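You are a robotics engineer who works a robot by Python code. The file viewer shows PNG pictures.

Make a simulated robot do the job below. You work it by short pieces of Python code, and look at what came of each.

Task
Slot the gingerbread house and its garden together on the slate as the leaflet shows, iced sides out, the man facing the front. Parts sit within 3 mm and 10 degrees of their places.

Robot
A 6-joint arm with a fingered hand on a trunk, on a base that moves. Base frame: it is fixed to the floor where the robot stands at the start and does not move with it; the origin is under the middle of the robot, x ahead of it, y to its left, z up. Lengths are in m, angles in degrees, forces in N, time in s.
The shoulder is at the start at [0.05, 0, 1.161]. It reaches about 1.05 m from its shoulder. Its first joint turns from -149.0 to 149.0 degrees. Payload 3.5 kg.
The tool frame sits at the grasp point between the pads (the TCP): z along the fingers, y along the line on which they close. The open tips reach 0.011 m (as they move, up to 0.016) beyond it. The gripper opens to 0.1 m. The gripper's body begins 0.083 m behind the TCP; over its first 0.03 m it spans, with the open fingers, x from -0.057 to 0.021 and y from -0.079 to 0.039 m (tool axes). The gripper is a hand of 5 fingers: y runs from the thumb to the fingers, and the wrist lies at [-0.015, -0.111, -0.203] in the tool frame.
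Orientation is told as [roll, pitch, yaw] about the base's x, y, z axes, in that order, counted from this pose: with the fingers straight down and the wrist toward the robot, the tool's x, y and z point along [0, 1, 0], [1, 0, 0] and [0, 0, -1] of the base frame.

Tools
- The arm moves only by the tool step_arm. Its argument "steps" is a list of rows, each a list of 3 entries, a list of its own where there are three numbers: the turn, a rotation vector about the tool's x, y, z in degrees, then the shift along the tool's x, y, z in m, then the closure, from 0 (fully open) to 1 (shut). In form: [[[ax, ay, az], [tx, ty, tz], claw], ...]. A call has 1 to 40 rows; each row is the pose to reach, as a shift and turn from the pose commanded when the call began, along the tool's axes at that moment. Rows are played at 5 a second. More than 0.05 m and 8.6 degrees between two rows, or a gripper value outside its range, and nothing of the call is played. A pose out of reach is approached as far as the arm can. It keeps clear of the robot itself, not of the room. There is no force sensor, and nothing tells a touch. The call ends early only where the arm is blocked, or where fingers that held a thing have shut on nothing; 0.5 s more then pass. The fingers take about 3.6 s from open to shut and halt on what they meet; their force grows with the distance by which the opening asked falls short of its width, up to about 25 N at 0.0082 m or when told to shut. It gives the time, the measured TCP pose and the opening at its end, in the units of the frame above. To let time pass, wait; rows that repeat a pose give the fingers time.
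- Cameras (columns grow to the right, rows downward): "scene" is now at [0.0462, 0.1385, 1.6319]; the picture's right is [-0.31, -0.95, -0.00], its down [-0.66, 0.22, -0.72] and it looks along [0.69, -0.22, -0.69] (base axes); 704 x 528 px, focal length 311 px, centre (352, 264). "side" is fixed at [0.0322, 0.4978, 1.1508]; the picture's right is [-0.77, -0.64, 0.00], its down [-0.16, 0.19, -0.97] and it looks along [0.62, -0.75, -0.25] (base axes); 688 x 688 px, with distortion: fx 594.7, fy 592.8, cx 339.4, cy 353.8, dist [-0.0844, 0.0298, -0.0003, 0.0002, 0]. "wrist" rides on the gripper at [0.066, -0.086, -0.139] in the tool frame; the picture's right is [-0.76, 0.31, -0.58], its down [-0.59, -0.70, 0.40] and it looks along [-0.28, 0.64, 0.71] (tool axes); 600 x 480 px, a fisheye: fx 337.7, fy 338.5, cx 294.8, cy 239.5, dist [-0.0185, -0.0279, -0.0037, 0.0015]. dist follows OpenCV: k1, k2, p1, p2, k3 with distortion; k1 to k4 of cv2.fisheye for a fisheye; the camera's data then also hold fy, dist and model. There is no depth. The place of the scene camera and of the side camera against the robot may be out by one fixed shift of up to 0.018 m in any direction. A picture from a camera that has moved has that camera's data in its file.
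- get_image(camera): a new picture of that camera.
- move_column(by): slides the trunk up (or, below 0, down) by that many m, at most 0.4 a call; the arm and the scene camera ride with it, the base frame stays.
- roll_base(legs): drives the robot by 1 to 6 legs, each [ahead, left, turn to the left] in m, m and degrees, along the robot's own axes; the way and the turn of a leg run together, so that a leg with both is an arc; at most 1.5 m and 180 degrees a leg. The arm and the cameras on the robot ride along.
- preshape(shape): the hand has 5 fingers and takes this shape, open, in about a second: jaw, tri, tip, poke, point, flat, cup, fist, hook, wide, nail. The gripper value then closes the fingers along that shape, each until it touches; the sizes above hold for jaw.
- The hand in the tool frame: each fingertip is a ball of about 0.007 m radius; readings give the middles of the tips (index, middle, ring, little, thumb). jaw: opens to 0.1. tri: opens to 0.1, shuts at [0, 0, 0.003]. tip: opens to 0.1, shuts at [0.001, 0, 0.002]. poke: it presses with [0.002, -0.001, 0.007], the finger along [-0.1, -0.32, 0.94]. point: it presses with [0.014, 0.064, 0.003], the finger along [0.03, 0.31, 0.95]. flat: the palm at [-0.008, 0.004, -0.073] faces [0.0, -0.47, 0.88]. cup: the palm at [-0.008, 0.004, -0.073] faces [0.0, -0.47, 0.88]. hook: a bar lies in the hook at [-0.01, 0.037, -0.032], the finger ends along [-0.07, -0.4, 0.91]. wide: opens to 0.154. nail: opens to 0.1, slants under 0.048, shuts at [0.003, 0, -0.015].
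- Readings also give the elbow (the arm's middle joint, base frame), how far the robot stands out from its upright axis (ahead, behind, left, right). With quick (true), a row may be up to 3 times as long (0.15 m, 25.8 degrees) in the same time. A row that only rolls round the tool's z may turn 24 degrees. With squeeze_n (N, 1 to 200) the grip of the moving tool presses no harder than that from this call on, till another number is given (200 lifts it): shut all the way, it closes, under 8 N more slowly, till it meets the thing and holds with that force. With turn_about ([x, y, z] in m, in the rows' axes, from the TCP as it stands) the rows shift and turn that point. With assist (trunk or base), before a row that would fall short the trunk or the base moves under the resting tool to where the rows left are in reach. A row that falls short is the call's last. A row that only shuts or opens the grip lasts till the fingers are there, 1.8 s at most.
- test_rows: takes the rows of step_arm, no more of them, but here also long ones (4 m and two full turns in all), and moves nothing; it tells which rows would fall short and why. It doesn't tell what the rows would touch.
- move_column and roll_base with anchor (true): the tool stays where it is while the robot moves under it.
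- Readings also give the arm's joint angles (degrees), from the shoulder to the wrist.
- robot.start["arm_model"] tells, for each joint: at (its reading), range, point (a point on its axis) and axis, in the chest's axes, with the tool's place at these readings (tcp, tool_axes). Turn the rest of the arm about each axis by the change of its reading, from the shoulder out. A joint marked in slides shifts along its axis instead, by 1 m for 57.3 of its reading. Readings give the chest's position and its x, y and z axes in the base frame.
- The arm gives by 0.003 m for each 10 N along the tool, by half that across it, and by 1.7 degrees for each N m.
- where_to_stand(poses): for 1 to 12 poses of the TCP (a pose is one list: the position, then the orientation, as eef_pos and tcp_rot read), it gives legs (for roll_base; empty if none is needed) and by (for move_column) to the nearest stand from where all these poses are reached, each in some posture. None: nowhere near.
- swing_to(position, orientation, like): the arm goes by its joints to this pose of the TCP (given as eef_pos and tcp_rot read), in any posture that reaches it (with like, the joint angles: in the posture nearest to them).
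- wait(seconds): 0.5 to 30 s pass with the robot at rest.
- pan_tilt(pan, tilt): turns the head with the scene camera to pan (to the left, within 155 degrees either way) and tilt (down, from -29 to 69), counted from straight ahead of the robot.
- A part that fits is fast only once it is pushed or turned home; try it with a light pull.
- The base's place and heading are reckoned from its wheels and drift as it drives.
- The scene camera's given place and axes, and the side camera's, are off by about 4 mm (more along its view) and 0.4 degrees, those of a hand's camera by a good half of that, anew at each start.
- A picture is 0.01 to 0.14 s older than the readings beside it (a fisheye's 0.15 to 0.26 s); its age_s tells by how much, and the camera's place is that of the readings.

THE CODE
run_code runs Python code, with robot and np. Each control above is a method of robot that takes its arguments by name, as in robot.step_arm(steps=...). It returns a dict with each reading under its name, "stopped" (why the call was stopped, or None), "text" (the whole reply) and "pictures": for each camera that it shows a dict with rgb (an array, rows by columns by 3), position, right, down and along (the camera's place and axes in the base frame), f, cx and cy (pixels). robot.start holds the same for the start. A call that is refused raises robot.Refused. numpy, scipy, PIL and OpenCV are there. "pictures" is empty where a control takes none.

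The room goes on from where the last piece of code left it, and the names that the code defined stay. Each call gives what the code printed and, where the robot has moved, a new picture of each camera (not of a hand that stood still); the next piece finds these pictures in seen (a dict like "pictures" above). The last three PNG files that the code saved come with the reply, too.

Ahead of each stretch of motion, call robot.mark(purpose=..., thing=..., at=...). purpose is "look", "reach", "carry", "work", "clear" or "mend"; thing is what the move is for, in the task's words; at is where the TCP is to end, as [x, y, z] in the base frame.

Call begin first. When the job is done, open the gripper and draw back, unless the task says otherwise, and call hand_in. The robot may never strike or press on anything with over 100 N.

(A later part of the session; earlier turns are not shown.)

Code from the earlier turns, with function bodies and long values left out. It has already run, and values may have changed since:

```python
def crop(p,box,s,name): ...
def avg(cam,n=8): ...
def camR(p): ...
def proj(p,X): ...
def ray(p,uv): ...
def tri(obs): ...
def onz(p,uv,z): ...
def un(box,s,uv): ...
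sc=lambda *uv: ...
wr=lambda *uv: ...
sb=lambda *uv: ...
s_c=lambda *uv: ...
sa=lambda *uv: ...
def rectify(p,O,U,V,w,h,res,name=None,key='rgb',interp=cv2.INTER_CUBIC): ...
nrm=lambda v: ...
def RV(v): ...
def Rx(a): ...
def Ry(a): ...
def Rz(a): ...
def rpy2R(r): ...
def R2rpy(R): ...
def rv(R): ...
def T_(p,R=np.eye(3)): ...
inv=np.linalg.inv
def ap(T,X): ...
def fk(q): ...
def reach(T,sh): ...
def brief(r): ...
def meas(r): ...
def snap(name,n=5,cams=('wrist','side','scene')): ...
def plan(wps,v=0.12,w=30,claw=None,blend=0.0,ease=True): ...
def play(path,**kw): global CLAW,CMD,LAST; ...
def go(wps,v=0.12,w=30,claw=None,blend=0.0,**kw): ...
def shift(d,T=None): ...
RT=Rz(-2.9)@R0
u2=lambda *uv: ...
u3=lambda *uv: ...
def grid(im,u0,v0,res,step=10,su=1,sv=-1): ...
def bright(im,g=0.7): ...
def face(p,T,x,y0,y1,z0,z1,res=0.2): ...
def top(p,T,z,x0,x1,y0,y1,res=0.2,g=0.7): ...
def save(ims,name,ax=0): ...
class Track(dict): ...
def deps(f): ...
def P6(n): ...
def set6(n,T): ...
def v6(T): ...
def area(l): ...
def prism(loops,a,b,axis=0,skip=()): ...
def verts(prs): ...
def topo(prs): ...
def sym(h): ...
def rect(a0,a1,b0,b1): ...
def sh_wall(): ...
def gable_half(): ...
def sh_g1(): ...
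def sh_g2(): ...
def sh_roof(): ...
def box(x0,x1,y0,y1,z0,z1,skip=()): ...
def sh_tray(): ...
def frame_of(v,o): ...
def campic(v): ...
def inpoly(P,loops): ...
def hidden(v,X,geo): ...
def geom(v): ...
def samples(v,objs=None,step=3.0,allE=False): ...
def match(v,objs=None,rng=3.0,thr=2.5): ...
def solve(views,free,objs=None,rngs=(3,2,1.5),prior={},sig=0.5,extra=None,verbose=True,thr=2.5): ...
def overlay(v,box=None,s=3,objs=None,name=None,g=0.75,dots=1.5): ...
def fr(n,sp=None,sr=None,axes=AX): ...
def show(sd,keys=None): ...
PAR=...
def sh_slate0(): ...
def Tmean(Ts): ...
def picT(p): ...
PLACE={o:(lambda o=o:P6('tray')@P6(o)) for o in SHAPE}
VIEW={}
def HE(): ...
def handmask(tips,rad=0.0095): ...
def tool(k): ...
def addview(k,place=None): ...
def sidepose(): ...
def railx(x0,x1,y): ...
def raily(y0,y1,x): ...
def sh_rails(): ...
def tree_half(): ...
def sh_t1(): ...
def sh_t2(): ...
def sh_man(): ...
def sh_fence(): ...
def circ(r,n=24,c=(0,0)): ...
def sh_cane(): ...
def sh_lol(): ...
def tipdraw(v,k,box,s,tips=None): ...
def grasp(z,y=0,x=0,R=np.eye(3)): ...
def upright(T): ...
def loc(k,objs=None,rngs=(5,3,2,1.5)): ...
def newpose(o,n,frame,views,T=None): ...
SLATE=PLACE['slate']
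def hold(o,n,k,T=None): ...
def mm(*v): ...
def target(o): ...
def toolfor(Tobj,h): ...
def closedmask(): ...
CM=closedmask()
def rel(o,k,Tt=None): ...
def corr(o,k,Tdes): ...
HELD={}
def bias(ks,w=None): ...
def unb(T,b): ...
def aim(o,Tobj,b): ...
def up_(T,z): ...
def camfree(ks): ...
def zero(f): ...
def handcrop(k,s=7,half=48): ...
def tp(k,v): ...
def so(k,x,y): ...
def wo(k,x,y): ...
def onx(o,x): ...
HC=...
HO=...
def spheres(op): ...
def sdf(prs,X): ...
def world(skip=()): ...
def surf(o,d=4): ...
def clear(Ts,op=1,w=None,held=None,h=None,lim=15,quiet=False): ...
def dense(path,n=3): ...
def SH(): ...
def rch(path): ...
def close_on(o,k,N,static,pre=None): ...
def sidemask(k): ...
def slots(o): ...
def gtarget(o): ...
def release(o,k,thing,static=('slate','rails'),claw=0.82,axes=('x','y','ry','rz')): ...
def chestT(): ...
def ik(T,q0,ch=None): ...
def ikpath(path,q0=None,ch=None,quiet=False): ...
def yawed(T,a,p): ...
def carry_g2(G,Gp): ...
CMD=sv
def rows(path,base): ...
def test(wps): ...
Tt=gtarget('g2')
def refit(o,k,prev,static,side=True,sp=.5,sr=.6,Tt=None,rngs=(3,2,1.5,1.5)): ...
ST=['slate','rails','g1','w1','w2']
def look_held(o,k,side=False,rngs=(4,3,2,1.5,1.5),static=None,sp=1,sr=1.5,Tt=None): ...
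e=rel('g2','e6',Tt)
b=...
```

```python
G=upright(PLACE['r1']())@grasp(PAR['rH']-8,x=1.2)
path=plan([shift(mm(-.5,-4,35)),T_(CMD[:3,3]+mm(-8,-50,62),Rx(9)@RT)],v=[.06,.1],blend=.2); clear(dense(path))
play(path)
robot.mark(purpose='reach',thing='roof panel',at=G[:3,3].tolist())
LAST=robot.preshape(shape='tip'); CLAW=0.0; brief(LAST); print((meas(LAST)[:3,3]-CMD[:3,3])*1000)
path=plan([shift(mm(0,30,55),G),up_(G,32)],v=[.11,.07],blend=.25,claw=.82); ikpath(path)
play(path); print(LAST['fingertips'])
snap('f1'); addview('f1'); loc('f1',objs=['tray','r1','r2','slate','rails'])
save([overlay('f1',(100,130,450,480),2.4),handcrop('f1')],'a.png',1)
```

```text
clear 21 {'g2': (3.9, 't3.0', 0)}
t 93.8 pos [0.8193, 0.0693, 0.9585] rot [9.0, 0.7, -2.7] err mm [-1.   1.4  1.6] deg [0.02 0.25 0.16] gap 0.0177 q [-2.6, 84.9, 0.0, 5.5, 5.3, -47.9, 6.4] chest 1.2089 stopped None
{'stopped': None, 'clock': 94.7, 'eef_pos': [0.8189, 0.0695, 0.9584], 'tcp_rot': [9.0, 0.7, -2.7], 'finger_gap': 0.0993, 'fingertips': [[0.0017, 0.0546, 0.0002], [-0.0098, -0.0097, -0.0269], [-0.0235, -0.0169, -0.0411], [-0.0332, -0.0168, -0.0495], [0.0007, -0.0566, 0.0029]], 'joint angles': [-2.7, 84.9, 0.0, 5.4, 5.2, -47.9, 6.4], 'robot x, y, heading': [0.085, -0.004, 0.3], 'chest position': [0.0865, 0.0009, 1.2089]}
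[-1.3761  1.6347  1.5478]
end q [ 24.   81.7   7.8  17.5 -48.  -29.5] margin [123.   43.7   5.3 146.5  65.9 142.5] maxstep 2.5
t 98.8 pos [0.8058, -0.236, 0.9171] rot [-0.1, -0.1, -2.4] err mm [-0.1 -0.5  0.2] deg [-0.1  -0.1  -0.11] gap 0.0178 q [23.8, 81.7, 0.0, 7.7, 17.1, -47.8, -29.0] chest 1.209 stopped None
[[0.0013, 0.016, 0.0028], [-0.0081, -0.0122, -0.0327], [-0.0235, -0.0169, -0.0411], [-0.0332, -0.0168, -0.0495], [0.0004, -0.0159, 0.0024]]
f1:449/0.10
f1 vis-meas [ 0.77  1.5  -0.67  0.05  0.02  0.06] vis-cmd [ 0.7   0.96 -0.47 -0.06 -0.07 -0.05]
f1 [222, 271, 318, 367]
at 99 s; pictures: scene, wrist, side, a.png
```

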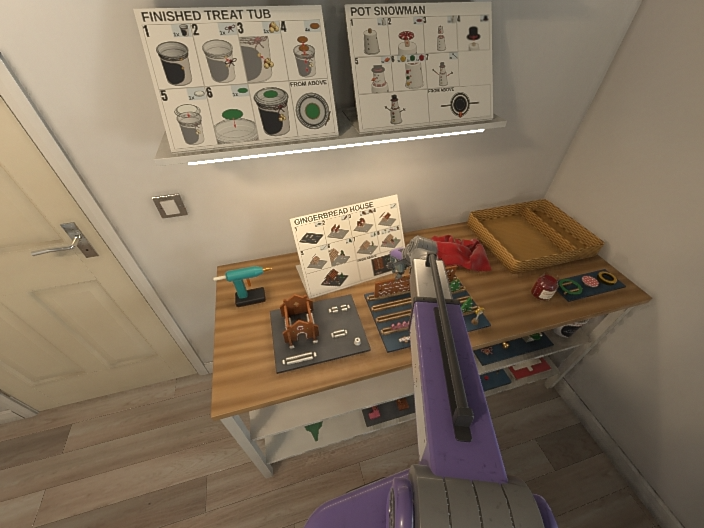

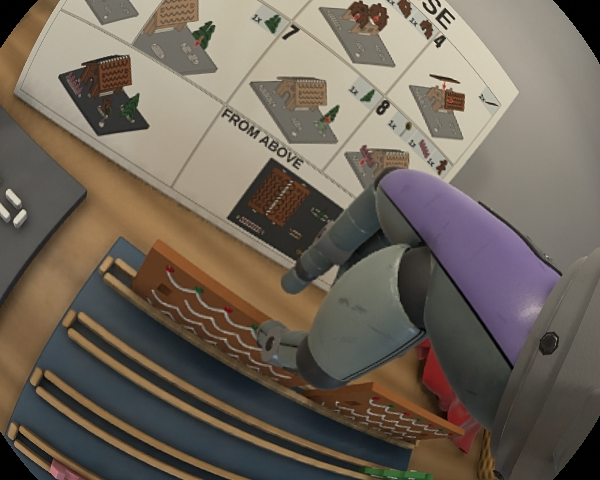

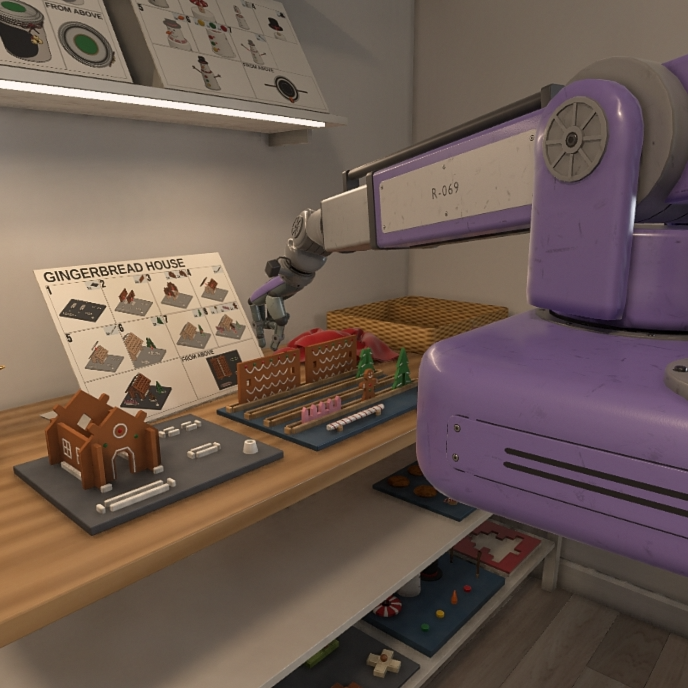

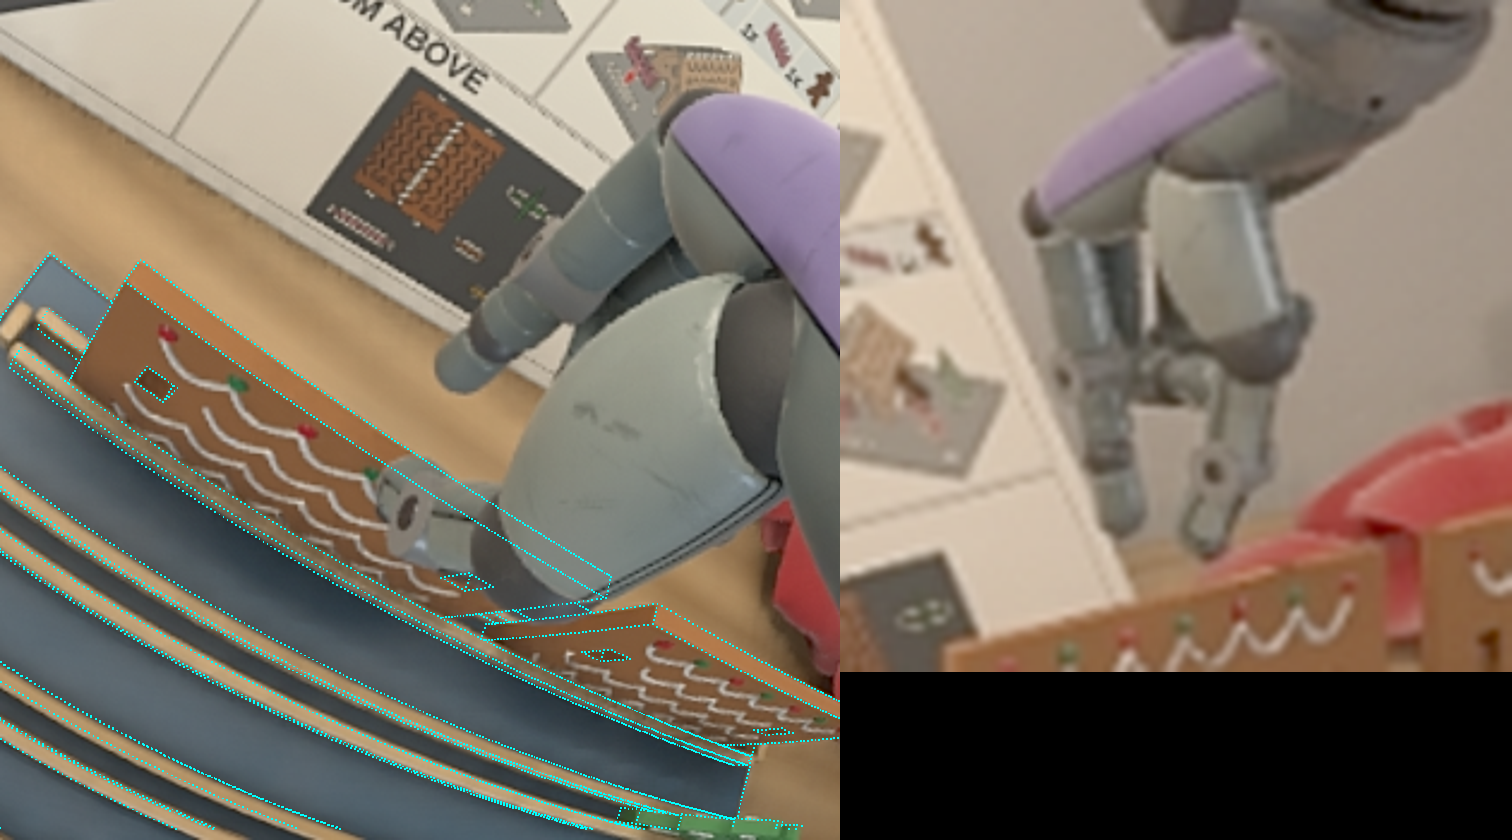

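```python
HC_tri,HO_tri=dict(HC),dict(HO)
HC=dict(HC,i=[(10,27,-78,10),(5,16,-35.5,9.5),(2.5,10.8,-13,7),(1,8.9,2,7)],m=[(-9,29,-77,10),(-9,22,-31,9.5),(-8,-12,-33,7.5)])
HO=dict(HO,i=[(10,27,-78,10),(5,22,-34.5,9.5),(2.5,18,-11,7),(1,15.8,3,7)],m=[(-9,29,-77,10),(-9,27,-31,9.5),(-8,-12,-33,7.5)])
HO['t']=HO['t'][:3]+[(0,-16.2,2.5,7.5)]
G=unb(upright(PLACE['r1']())@grasp(PAR['rH']-8.5,x=.4,y=-.7),(mm(.6,.5,.8),np.zeros(3)))
go([G],v=.04)
close_on('r1','f2',6,['tray','r2','slate','rails','t1'])
save([overlay('f2',(100,130,450,480),2.4),handcrop('f2')],'a.png',1)
```

```text
t 100.4 pos [0.804, -0.2362, 0.8838] rot [-0.1, -0.1, -2.4] err mm [-0.4  0.4  0.2] deg [-0.1  -0.1  -0.11] gap 0.0186 q [23.9, 78.6, 0.0, 8.0, 18.2, -44.9, -30.5] chest 1.209 stopped None
t 102.4 pos [0.8039, -0.2362, 0.8837] rot [-0.1, -0.1, -2.4] err mm [-0.5  0.4  0.1] deg [-0.1  -0.1  -0.11] gap 0.0019 q [23.9, 78.6, 0.0, 8.0, 18.1, -44.9, -30.5] chest 1.209 stopped None
[[0.001, 0.0105, 0.0012], [-0.0091, -0.012, -0.034], [-0.0231, -0.0187, -0.0454], [-0.0317, -0.0173, -0.0543], [0.0006, -0.0074, 0.0023]]
f2:391/0.12
f2 vis-meas [ 0.56  0.79 -0.77 -0.01  0.08  0.02] vis-cmd [ 0.02  1.22 -0.67 -0.11 -0.02 -0.09]
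f2:148/0.14
h_f2.x=0.86(0.19), h_f2.y=0.32(0.14), h_f2.z=-74.74(0.28), h_f2.rx=-0.13(0.14), h_f2.ry=0.78(0.16), h_f2.rz=-0.07(0.11)
moved [ 0.68  0.18 -0.19 -0.24  1.05 -0.16]
f2 [224, 289, 320, 385]
at 102 s; pictures: scene, wrist, side, a.png
```

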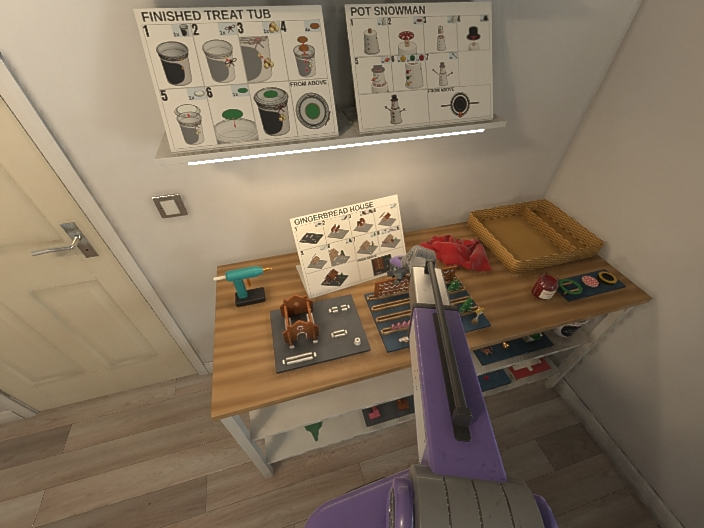

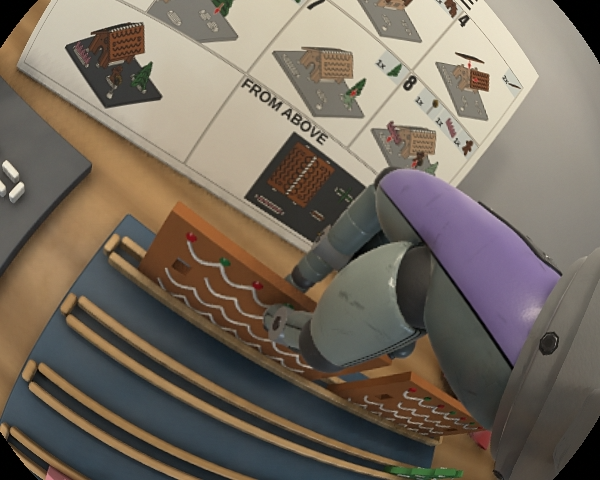

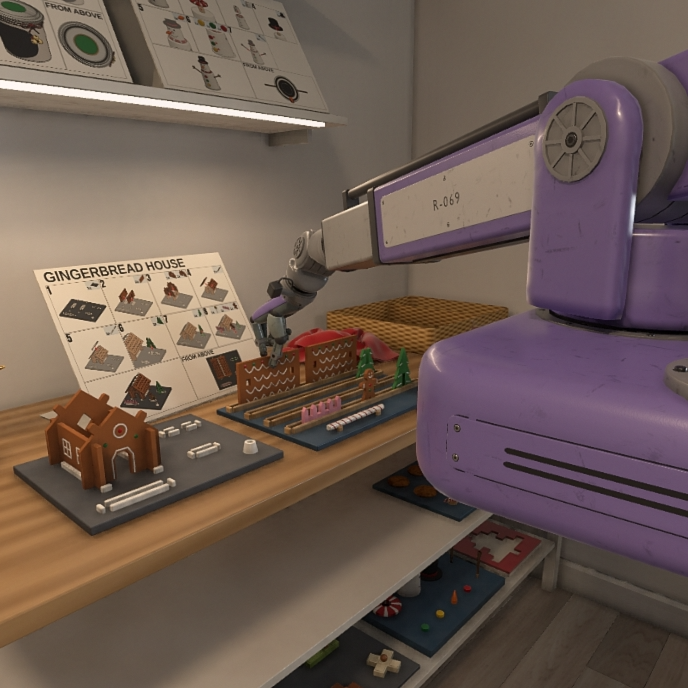

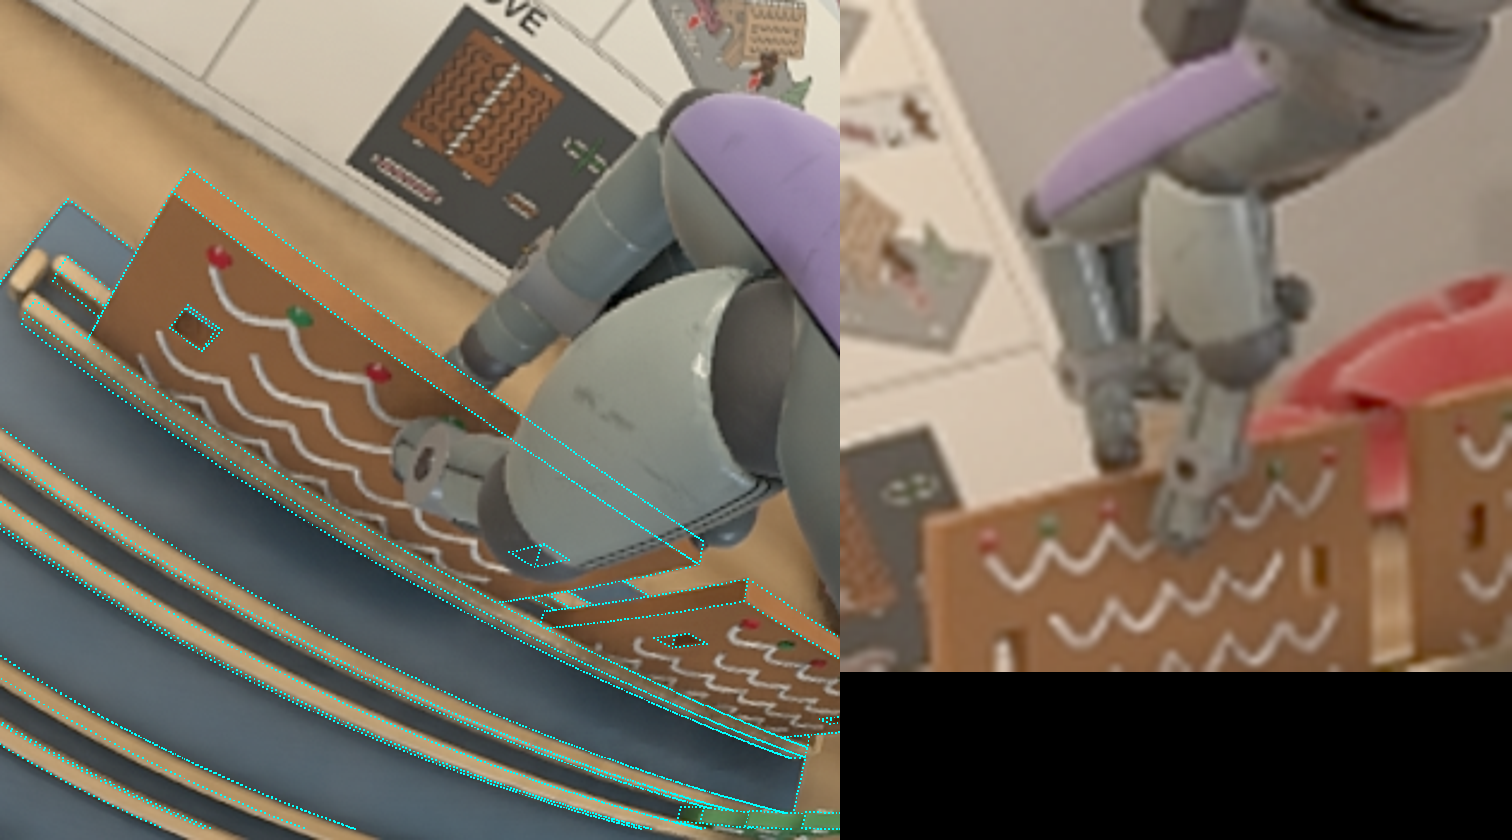

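```python
HC['i']=[(10,27,-78,10),(5,17,-35.5,9.5),(2.5,12.3,-13,7),(1,10.5,1.5,7)]; HC['t']=[(0,-24,-88,14),(1,-32,-49,12),(0,-20,-16,9.5),(.5,-7.5,2.5,7.5)]
VIEW['f1s']['only']=['w1','w2','g1','g2']; VIEW['e8s']['only']=['g1','g2']
f={**camfree(['e8']),**fr('p_g1',.3,.3,['x','y','ry','rz']),**fr('p_g2',1,.5,['x','y','ry','rz'])}
sd=solve(['e8','f1s','e3'],f,rngs=(2,1.5,1.5),prior={**zero(f),'p_g1.ry':0,'p_g2.ry':0}); show(sd)
def pivot(sg):
    p=PAR; a=np.radians(p['gA']); L=p['gL']/2
    E=[ap(PLACE[o](),mm(0,sg*s*L,p['gH']-L*np.tan(a))) for o,s in(('g1',1),('g2',-1))]
    Pg=[ap(PLACE[o](),mm(0,sg*s*(p['pU']*np.cos(a)+8*np.sin(a)),p['gH']-p['pU']*np.sin(a)+8*np.cos(a))) for o,s in(('g1',1),('g2',-1))]
    d=E[1]-E[0]; T=T_((E[0]+E[1])/2,Rz(np.degrees(np.arctan2(d[1],d[0]))-90*sg))
    y=ap(inv(T),np.array(Pg))[:,1]; return T@T_([0,y.mean(),0])
def roofpose(sg,th,gap,sup,y=0):
    p=PAR; zu=p['rH']-p['hU']+p['hH']/2
    return pivot(sg)@T_([0,0,0],Ry(90-p['gA']-th))@T_(mm(-p['t']/2-gap,y,sup-zu))
def roofrel(o,k,sg):
    p=PAR; T=VIEW[k]['objs'][o](); D=inv(T)@pivot(sg); zu=p['rH']-p['hU']+p['hH']/2; a=np.radians(p['gA'])
    up=(inv(D))[:3,2]; th=90-p['gA']-np.degrees(np.arctan2(up[0],up[2]))
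    print(f'theta {th:.1f}')
    out=[]
    for g,s in(('g1',1),('g2',-1)):
        q=lambda u,n:ap(inv(T)@PLACE[g](),mm(0,sg*s*(u*np.cos(a)+n*np.sin(a)),p['gH']-u*np.sin(a)+n*np.cos(a)))*1000
        e=q(p['gL']/2/np.cos(a),0); c=q(p['pU']-p['pW']/2+p['pC'],p['pH']); c2=q(p['pU']+p['pW']/2-p['pC'],p['pH'])
        r=[e[0]-p['t']/2,(abs(c[1])-p['rS'])*np.sign(c[1]),zu-c[2],c2[2]-(zu-p['hH']),p['t']/2-c[0],p['t']/2-c2[0]]; out.append(r)
        print(g,'eave gap %.1f | peg across %.1f | room above %.1f below %.1f | peg depth upper %.1f lower %.1f'%tuple(r))
    return th,np.array(out)
_t=target
def target(o): return roofpose(-1,0,0,40) if o=='r1' else roofpose(1,0,0,40) if o=='r2' else _t(o)
print(v6(inv(SLATE())@target('r1')),v6(inv(SLATE())@target('r2')))
b=(mm(-1.3,.5,.5),np.zeros(3)); Gp=aim('r1',roofpose(-1,29,11,41.5),b)
wps=[up_(CMD,22),yawed(CMD,22,CMD[:3,3]+mm(-25,55,42)),T_(Gp[:3,3]+mm(0,-70,18),Rx(-8)@Rz(85)@RT),Gp]
path=plan(wps,v=[.04,.09,.11,.06],w=28,blend=.3); ikpath(path); c=clear(dense(path)[6:],0,held='r1')
ikpath([aim('r1',roofpose(-1,t,0,41),b) for t in (20,10,0)],ikpath(path,quiet=True)[0][-1])
clear([aim('r1',roofpose(-1,t,0,41),b) for t in (20,10,0)],1,held='r1')
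if test(path) and min(v[0] for v in c.values())>4:
    robot.mark(purpose='carry',thing='roof panel',at=aim('r1',target('r1'),b)[:3,3].tolist())
    play(path); look_held('r1','f3',static=['slate','rails'],rngs=(8,6,4,3,2,1.5),sp=4,sr=4); print(LAST['fingertips']); roofrel('r1','f3',-1)
    overlay('f3',(60,80,460,480),3.2,name='a.png'); overlay('f3s',(20,300,240,520),5.5,name='b.png',objs=['r1','g1','g2'])
```

```text
e8:836/0.20 f1s:279/0.14 e3:874/0.18
d_e8.x=0.39(0.03), d_e8.y=0.22(0.07), d_e8.z=0.01(0.07), d_e8.rx=0.08(0.05), d_e8.ry=0.12(0.02), d_e8.rz=-0.09(0.02), p_g1.x=-24.05(0.12), p_g1.y=55.65(0.06), p_g1.ry=-0.11(0.07), p_g1.rz=-0.99(0.11), p_g2.x=84.11(0.13), p_g2.y=54.52(0.07), p_g2.ry=0.28(0.09), p_g2.rz=179.69(0.13)
[ 29.02 -12.44  47.07   0.    50.07  89.4 ] [ 30.49 122.62  47.07   0.    50.07 -90.6 ]
end q [ -3.3  85.4   9.8  16.8 -83.8 -84.9] margin [122.8  41.    6.8 132.4  30.5  81.3] maxstep 5.8
clear 69 {'r1/g1': (14.6, 68), 'r1/g2': (14.6, 68), 'r1/tray': (6.7, 0)}
end q [-16.   82.9  12.  -11.5 -87.2 -69.5] margin [131.   44.9   7.  152.5  27.8  92.7] maxstep 9.8
clear 3 {'r1/w2': (3.3, 2), 'r1/g1': (-0.2, 0), 'r1/g2': (-0.2, 2)}
every row is in reach
t 107.8 pos [0.7699, 0.0741, 0.928] rot [0.4, 20.2, 86.9] err mm [-1.  -0.3  0.1] deg [0.1  0.22 0.08] gap 0.0014 q [-3.4, 85.5, 0.0, 9.8, 16.7, -84.1, -84.9] chest 1.2097 stopped None
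f3:605/0.17
f3 vis-meas [ 1.15 -2.09  0.5   0.27  0.01 -0.16] vis-cmd [ 0.1  -2.36  0.58  0.37  0.23 -0.08]
f3:181/0.17
h_f3.x=4.89(0.29), h_f3.y=-0.30(0.15), h_f3.z=-74.81(0.73), h_f3.rx=-0.53(0.14), h_f3.ry=-2.17(0.14), h_f3.rz=3.46(0.09)
rel [ -1.75  -1.84  -3.93  -2.22 -32.27   4.16]
[[0.0018, 0.011, 0.0014], [-0.0077, -0.0159, -0.0479], [-0.0229, -0.0184, -0.0555], [-0.0318, -0.0165, -0.0631], [0.0006, -0.0074, 0.0023]]
theta 32.3
g1 eave gap 13.2 | peg across 0.7 | room above 3.8 below 4.1 | peg depth upper -22.7 lower -18.6
g2 eave gap 6.5 | peg across 0.3 | room above 3.8 below 4.1 | peg depth upper -16.1 lower -11.9
at 108 s; pictures: scene, wrist, side, a.png, b.png
```

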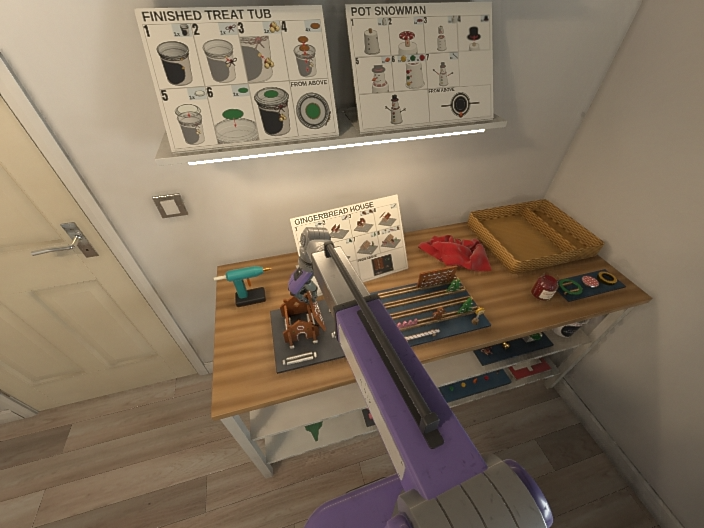

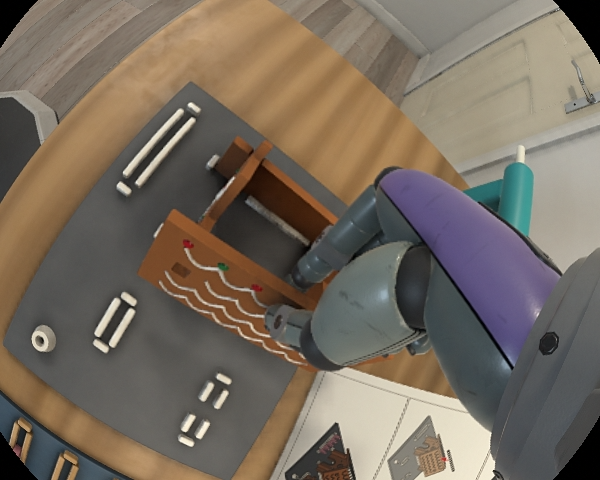

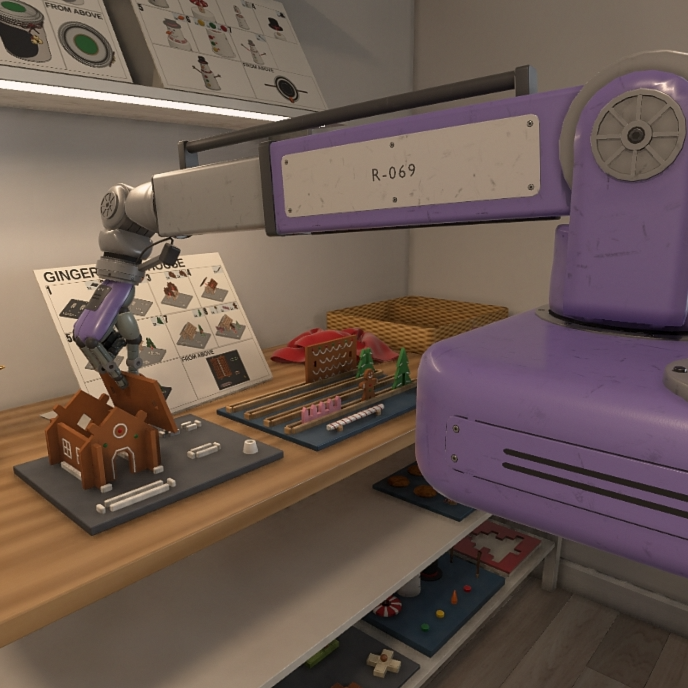

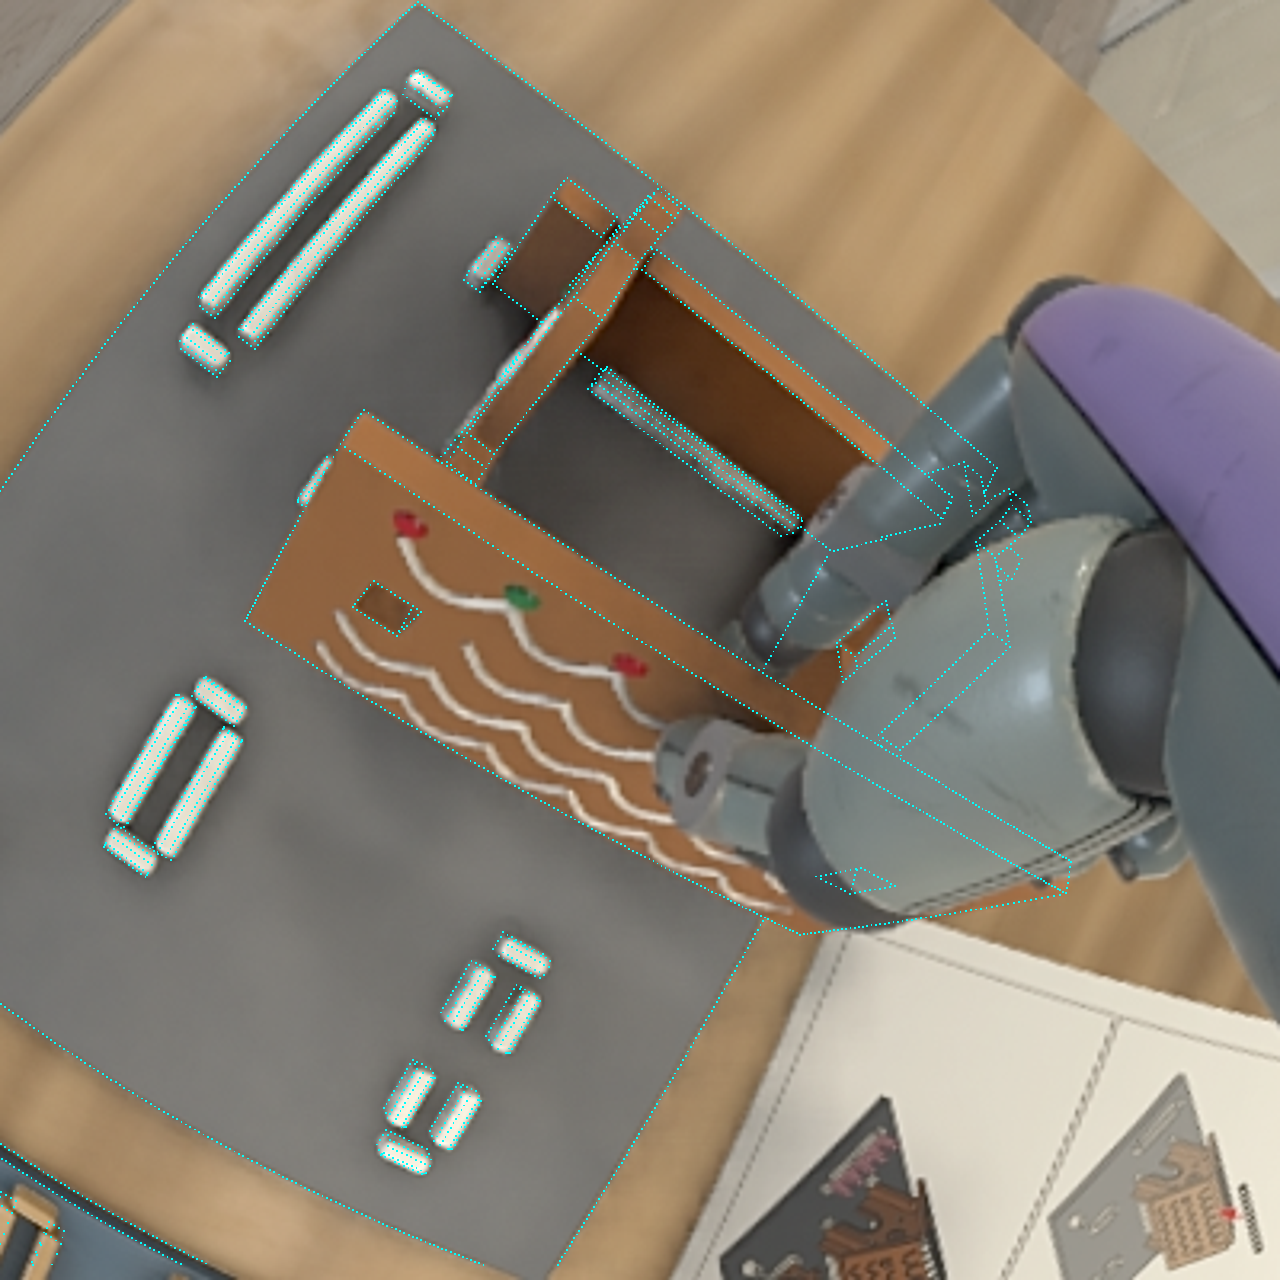

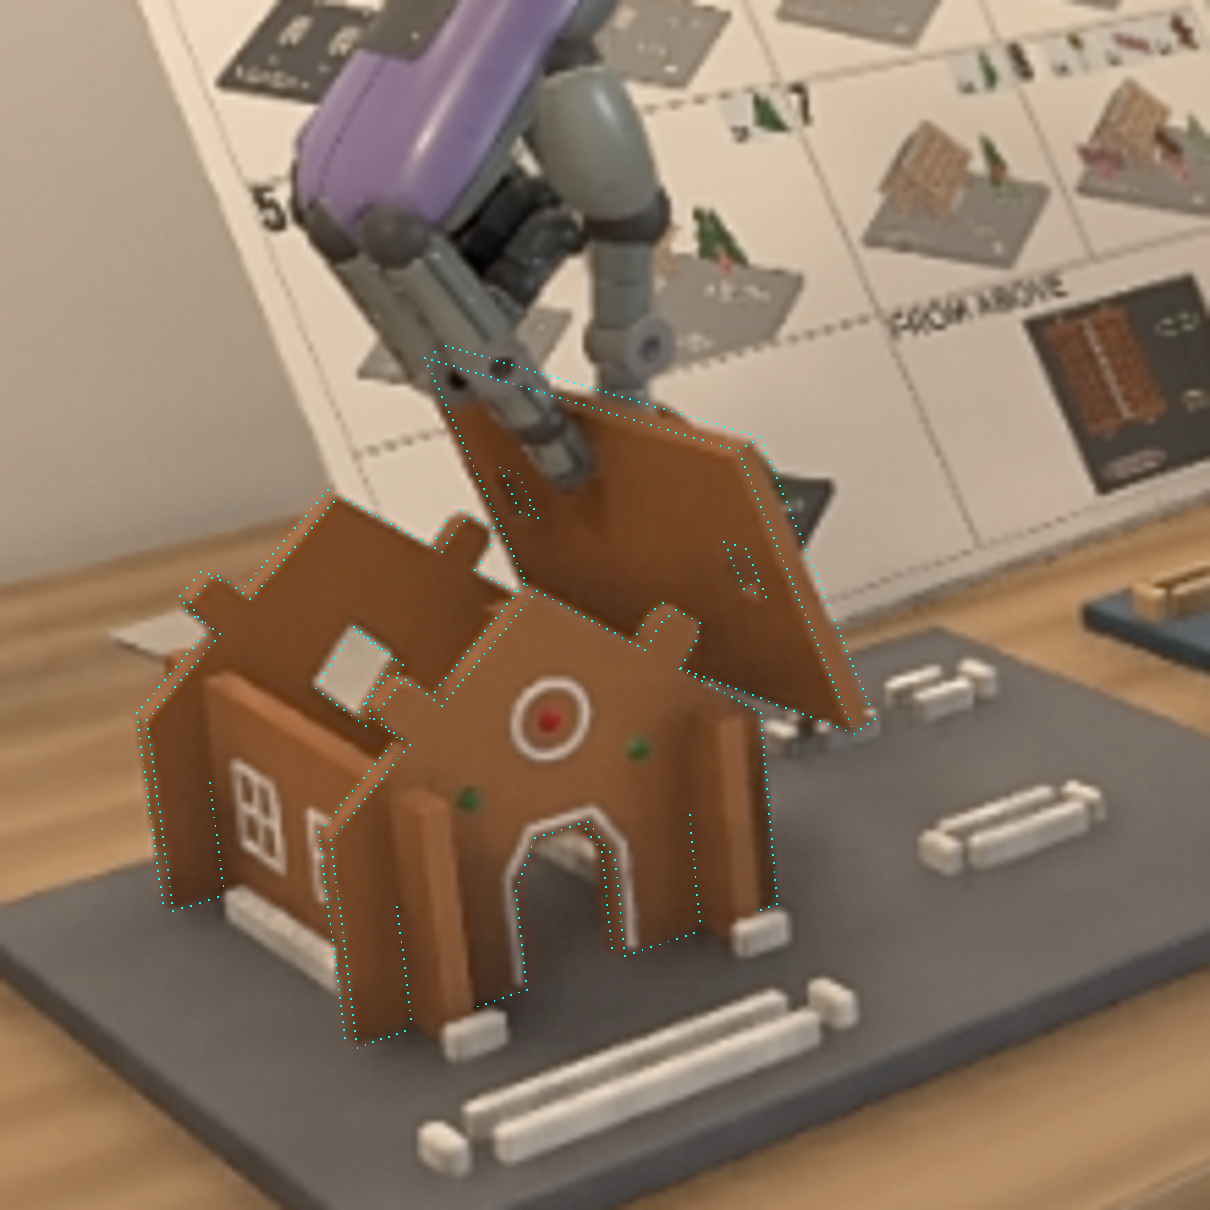

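```python
b=bias(['f3']); b[0][1]=-.001; b[0][2]=.0007
go([aim('r1',roofpose(-1,23,1.0,41.5),b)],v=.018,w=9)
RS=['slate','rails']
look_held('r1','f4',static=RS,rngs=(6,4,3,2,1.5),sp=2,sr=3); roofrel('r1','f4',-1)
sd=solve(['f4','f4s'],fr('h_f4',1,1),objs=['r1'],rngs=(2,1.5)); roofrel('r1','f4',-1)
overlay('f4',(100,120,400,400),4.4,name='a.png'); overlay('f4s',(30,340,200,500),7,name='b.png',objs=['r1','g1','g2'])
```

```text
t 109.4 pos [0.7691, 0.0906, 0.922] rot [-1.4, 29.6, 82.7] err mm [-1.  -0.9 -0.3] deg [-0.01  0.27 -0.11] gap 0.0014 q [-8.2, 85.2, 0.0, 9.9, 6.9, -82.1, -76.0] chest 1.2097 stopped None
f4:630/0.13
f4 vis-meas [0.35 1.92 0.37 0.4  0.07 0.46] vis-cmd [-0.6   1.01  0.1   0.39  0.34  0.35]
f4:196/0.21
h_f4.x=3.96(0.21), h_f4.y=0.61(0.14), h_f4.z=-74.95(0.51), h_f4.rx=-0.00(0.14), h_f4.ry=-1.41(0.11), h_f4.rz=2.75(0.09)
rel [  4.62   1.67   1.37   0.52 -22.24  -0.28]
theta 22.2
g1 eave gap -0.5 | peg across -1.0 | room above 3.4 below 3.8 | peg depth upper -2.3 lower 0.7
g2 eave gap -0.0 | peg across -1.6 | room above 2.6 below 4.6 | peg depth upper -2.8 lower 0.2
f4:196/0.15 f4s:58/0.37
theta 22.2
g1 eave gap -0.3 | peg across -1.0 | room above 3.5 below 3.7 | peg depth upper -2.4 lower 0.5
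g2 eave gap 0.2 | peg across -1.6 | room above 2.7 below 4.5 | peg depth upper -3.0 lower -0.0
at 109 s; pictures: scene, wrist, side, a.png, b.png
```

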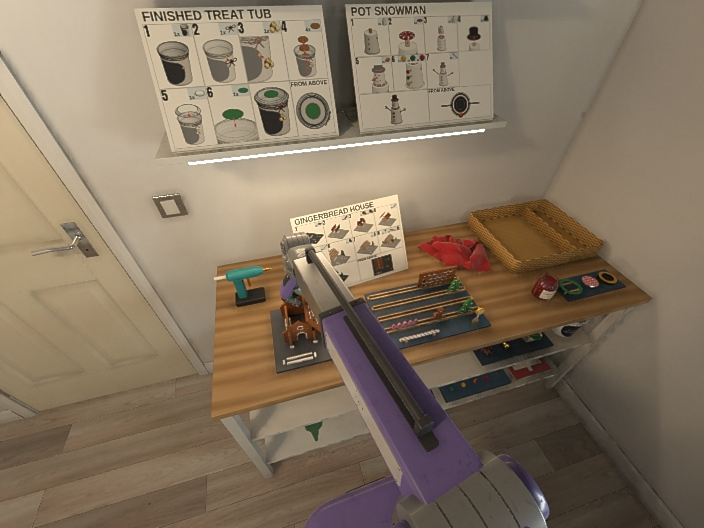

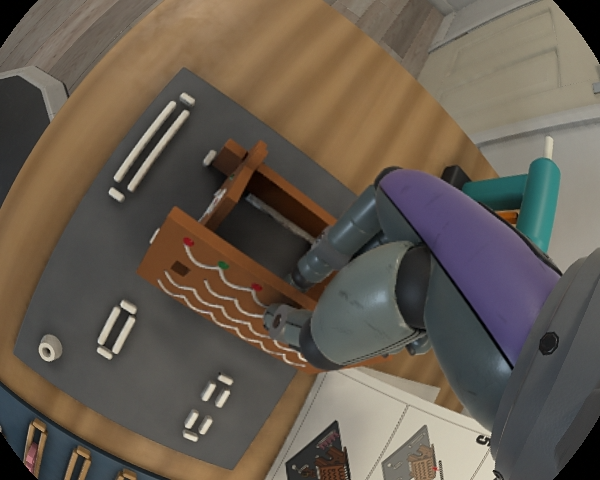

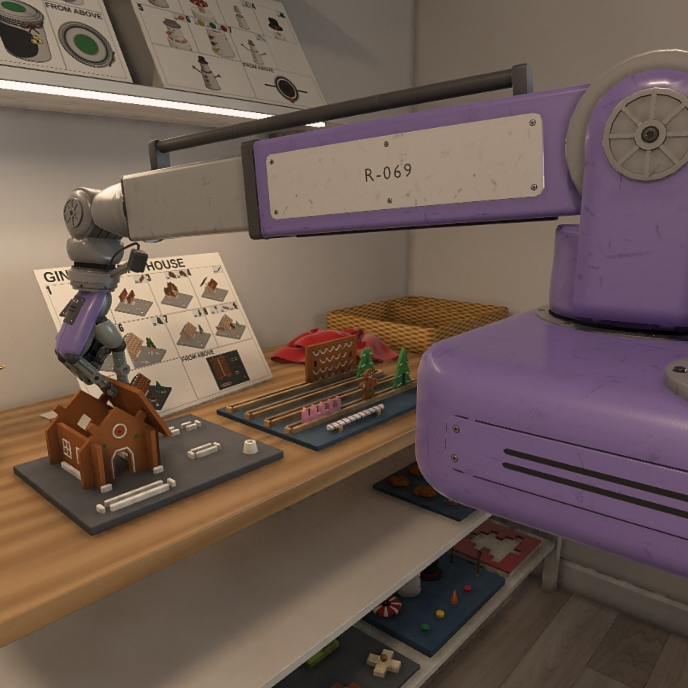

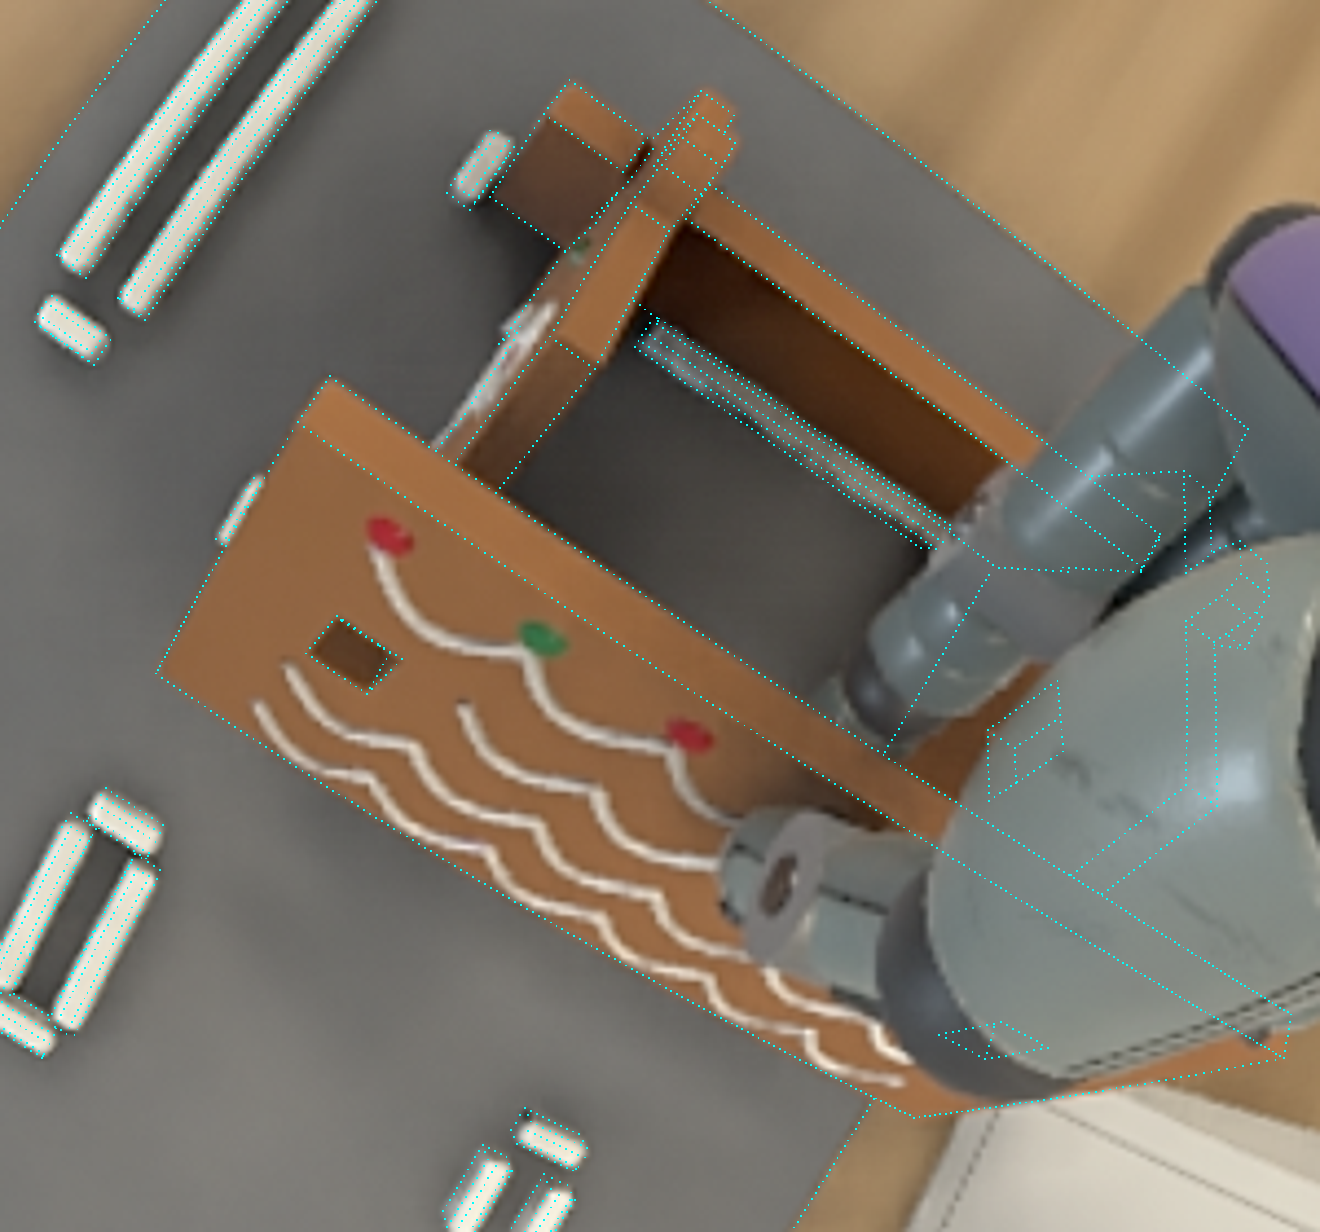

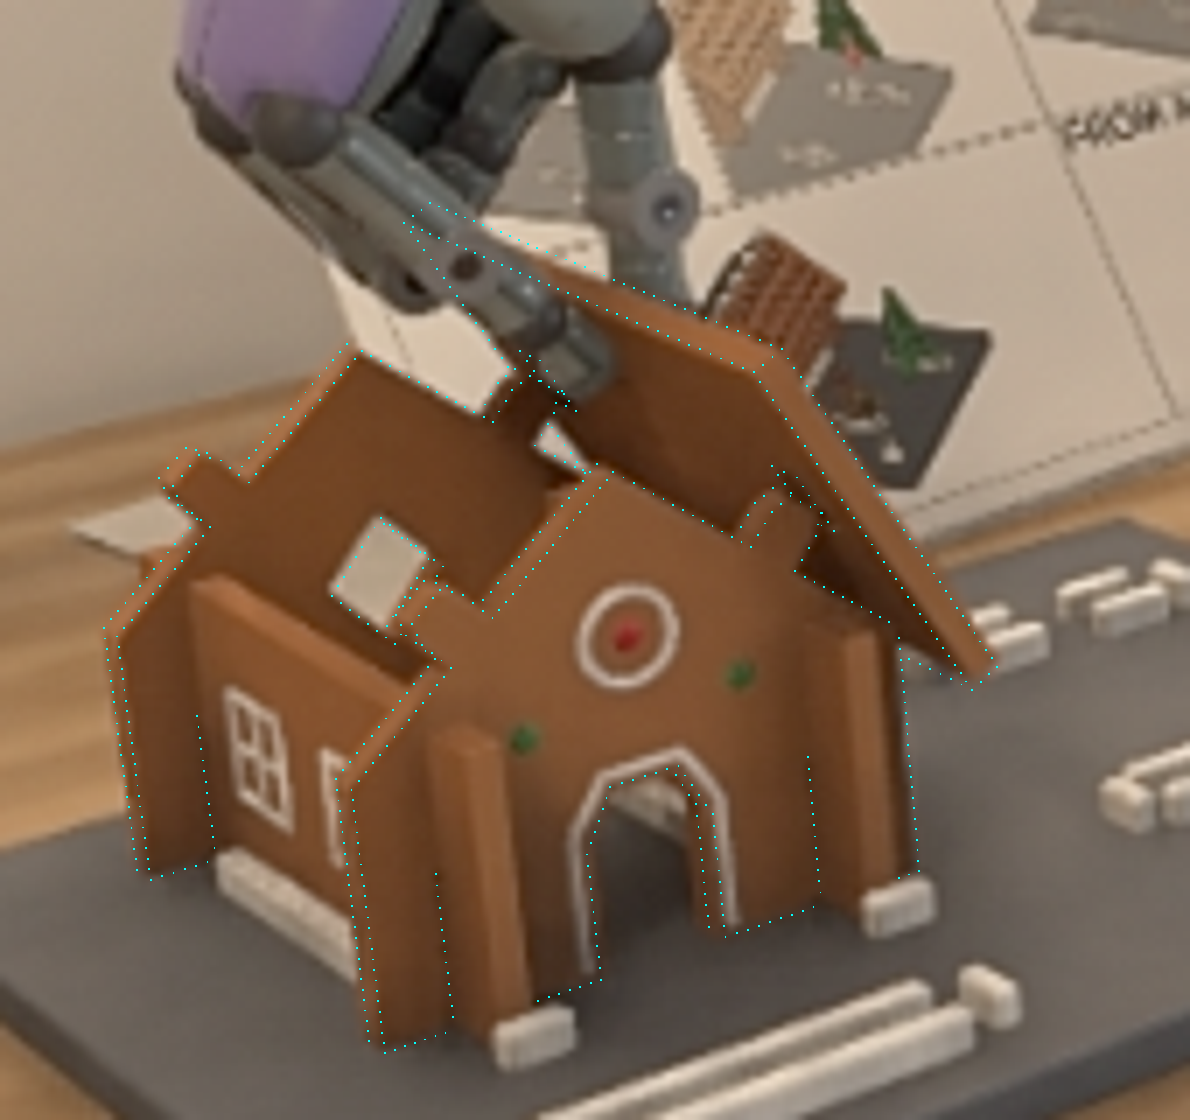

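```python
b=bias(['f3','f4'],[1,2]); b[0][0]=-.0007; print(b)
go([aim('r1',roofpose(-1,22.5,.6,41.2),b),aim('r1',roofpose(-1,14,.2,41.0),b)],v=[.004,.015],w=8)
look_held('r1','f5',static=RS,rngs=(6,4,3,2,1.5),sp=2,sr=3); th,e=roofrel('r1','f5',-1)
overlay('f5',(100,120,400,400),4.4,name='a.png'); overlay('f5s',(30,340,200,500),7,name='b.png',objs=['r1','g1','g2'])
```

```text
(array([-0.0007, -0.0001,  0.0003]), array([0.3833, 0.3063, 0.2067]))
t 111.3 pos [0.7707, 0.1006, 0.9173] rot [-2.5, 37.7, 82.8] err mm [-1.   0.6 -0.1] deg [-0.02  0.04 -0.01] gap 0.0013 q [-11.8, 84.7, 0.0, 10.4, -1.3, -82.8, -72.3] chest 1.2097 stopped None
f5:635/0.12
f5 vis-meas [0.33 0.5  0.42 0.46 0.06 0.01] vis-cmd [-0.7   1.11  0.3   0.44  0.11  0.  ]
f5:205/0.20
h_f5.x=1.63(0.30), h_f5.y=1.16(0.10), h_f5.z=-74.92(0.82), h_f5.rx=0.61(0.09), h_f5.ry=0.71(0.16), h_f5.rz=6.69(0.09)
rel [  1.55   0.63   0.96  -0.29 -12.01   3.78]
theta 12.0
g1 eave gap 4.3 | peg across 0.0 | room above 3.5 below 3.3 | peg depth upper -0.2 lower 1.4
g2 eave gap -2.7 | peg across -0.4 | room above 2.6 below 4.2 | peg depth upper 6.8 lower 8.4
at 111 s; pictures: scene, wrist, side, a.png, b.png
```

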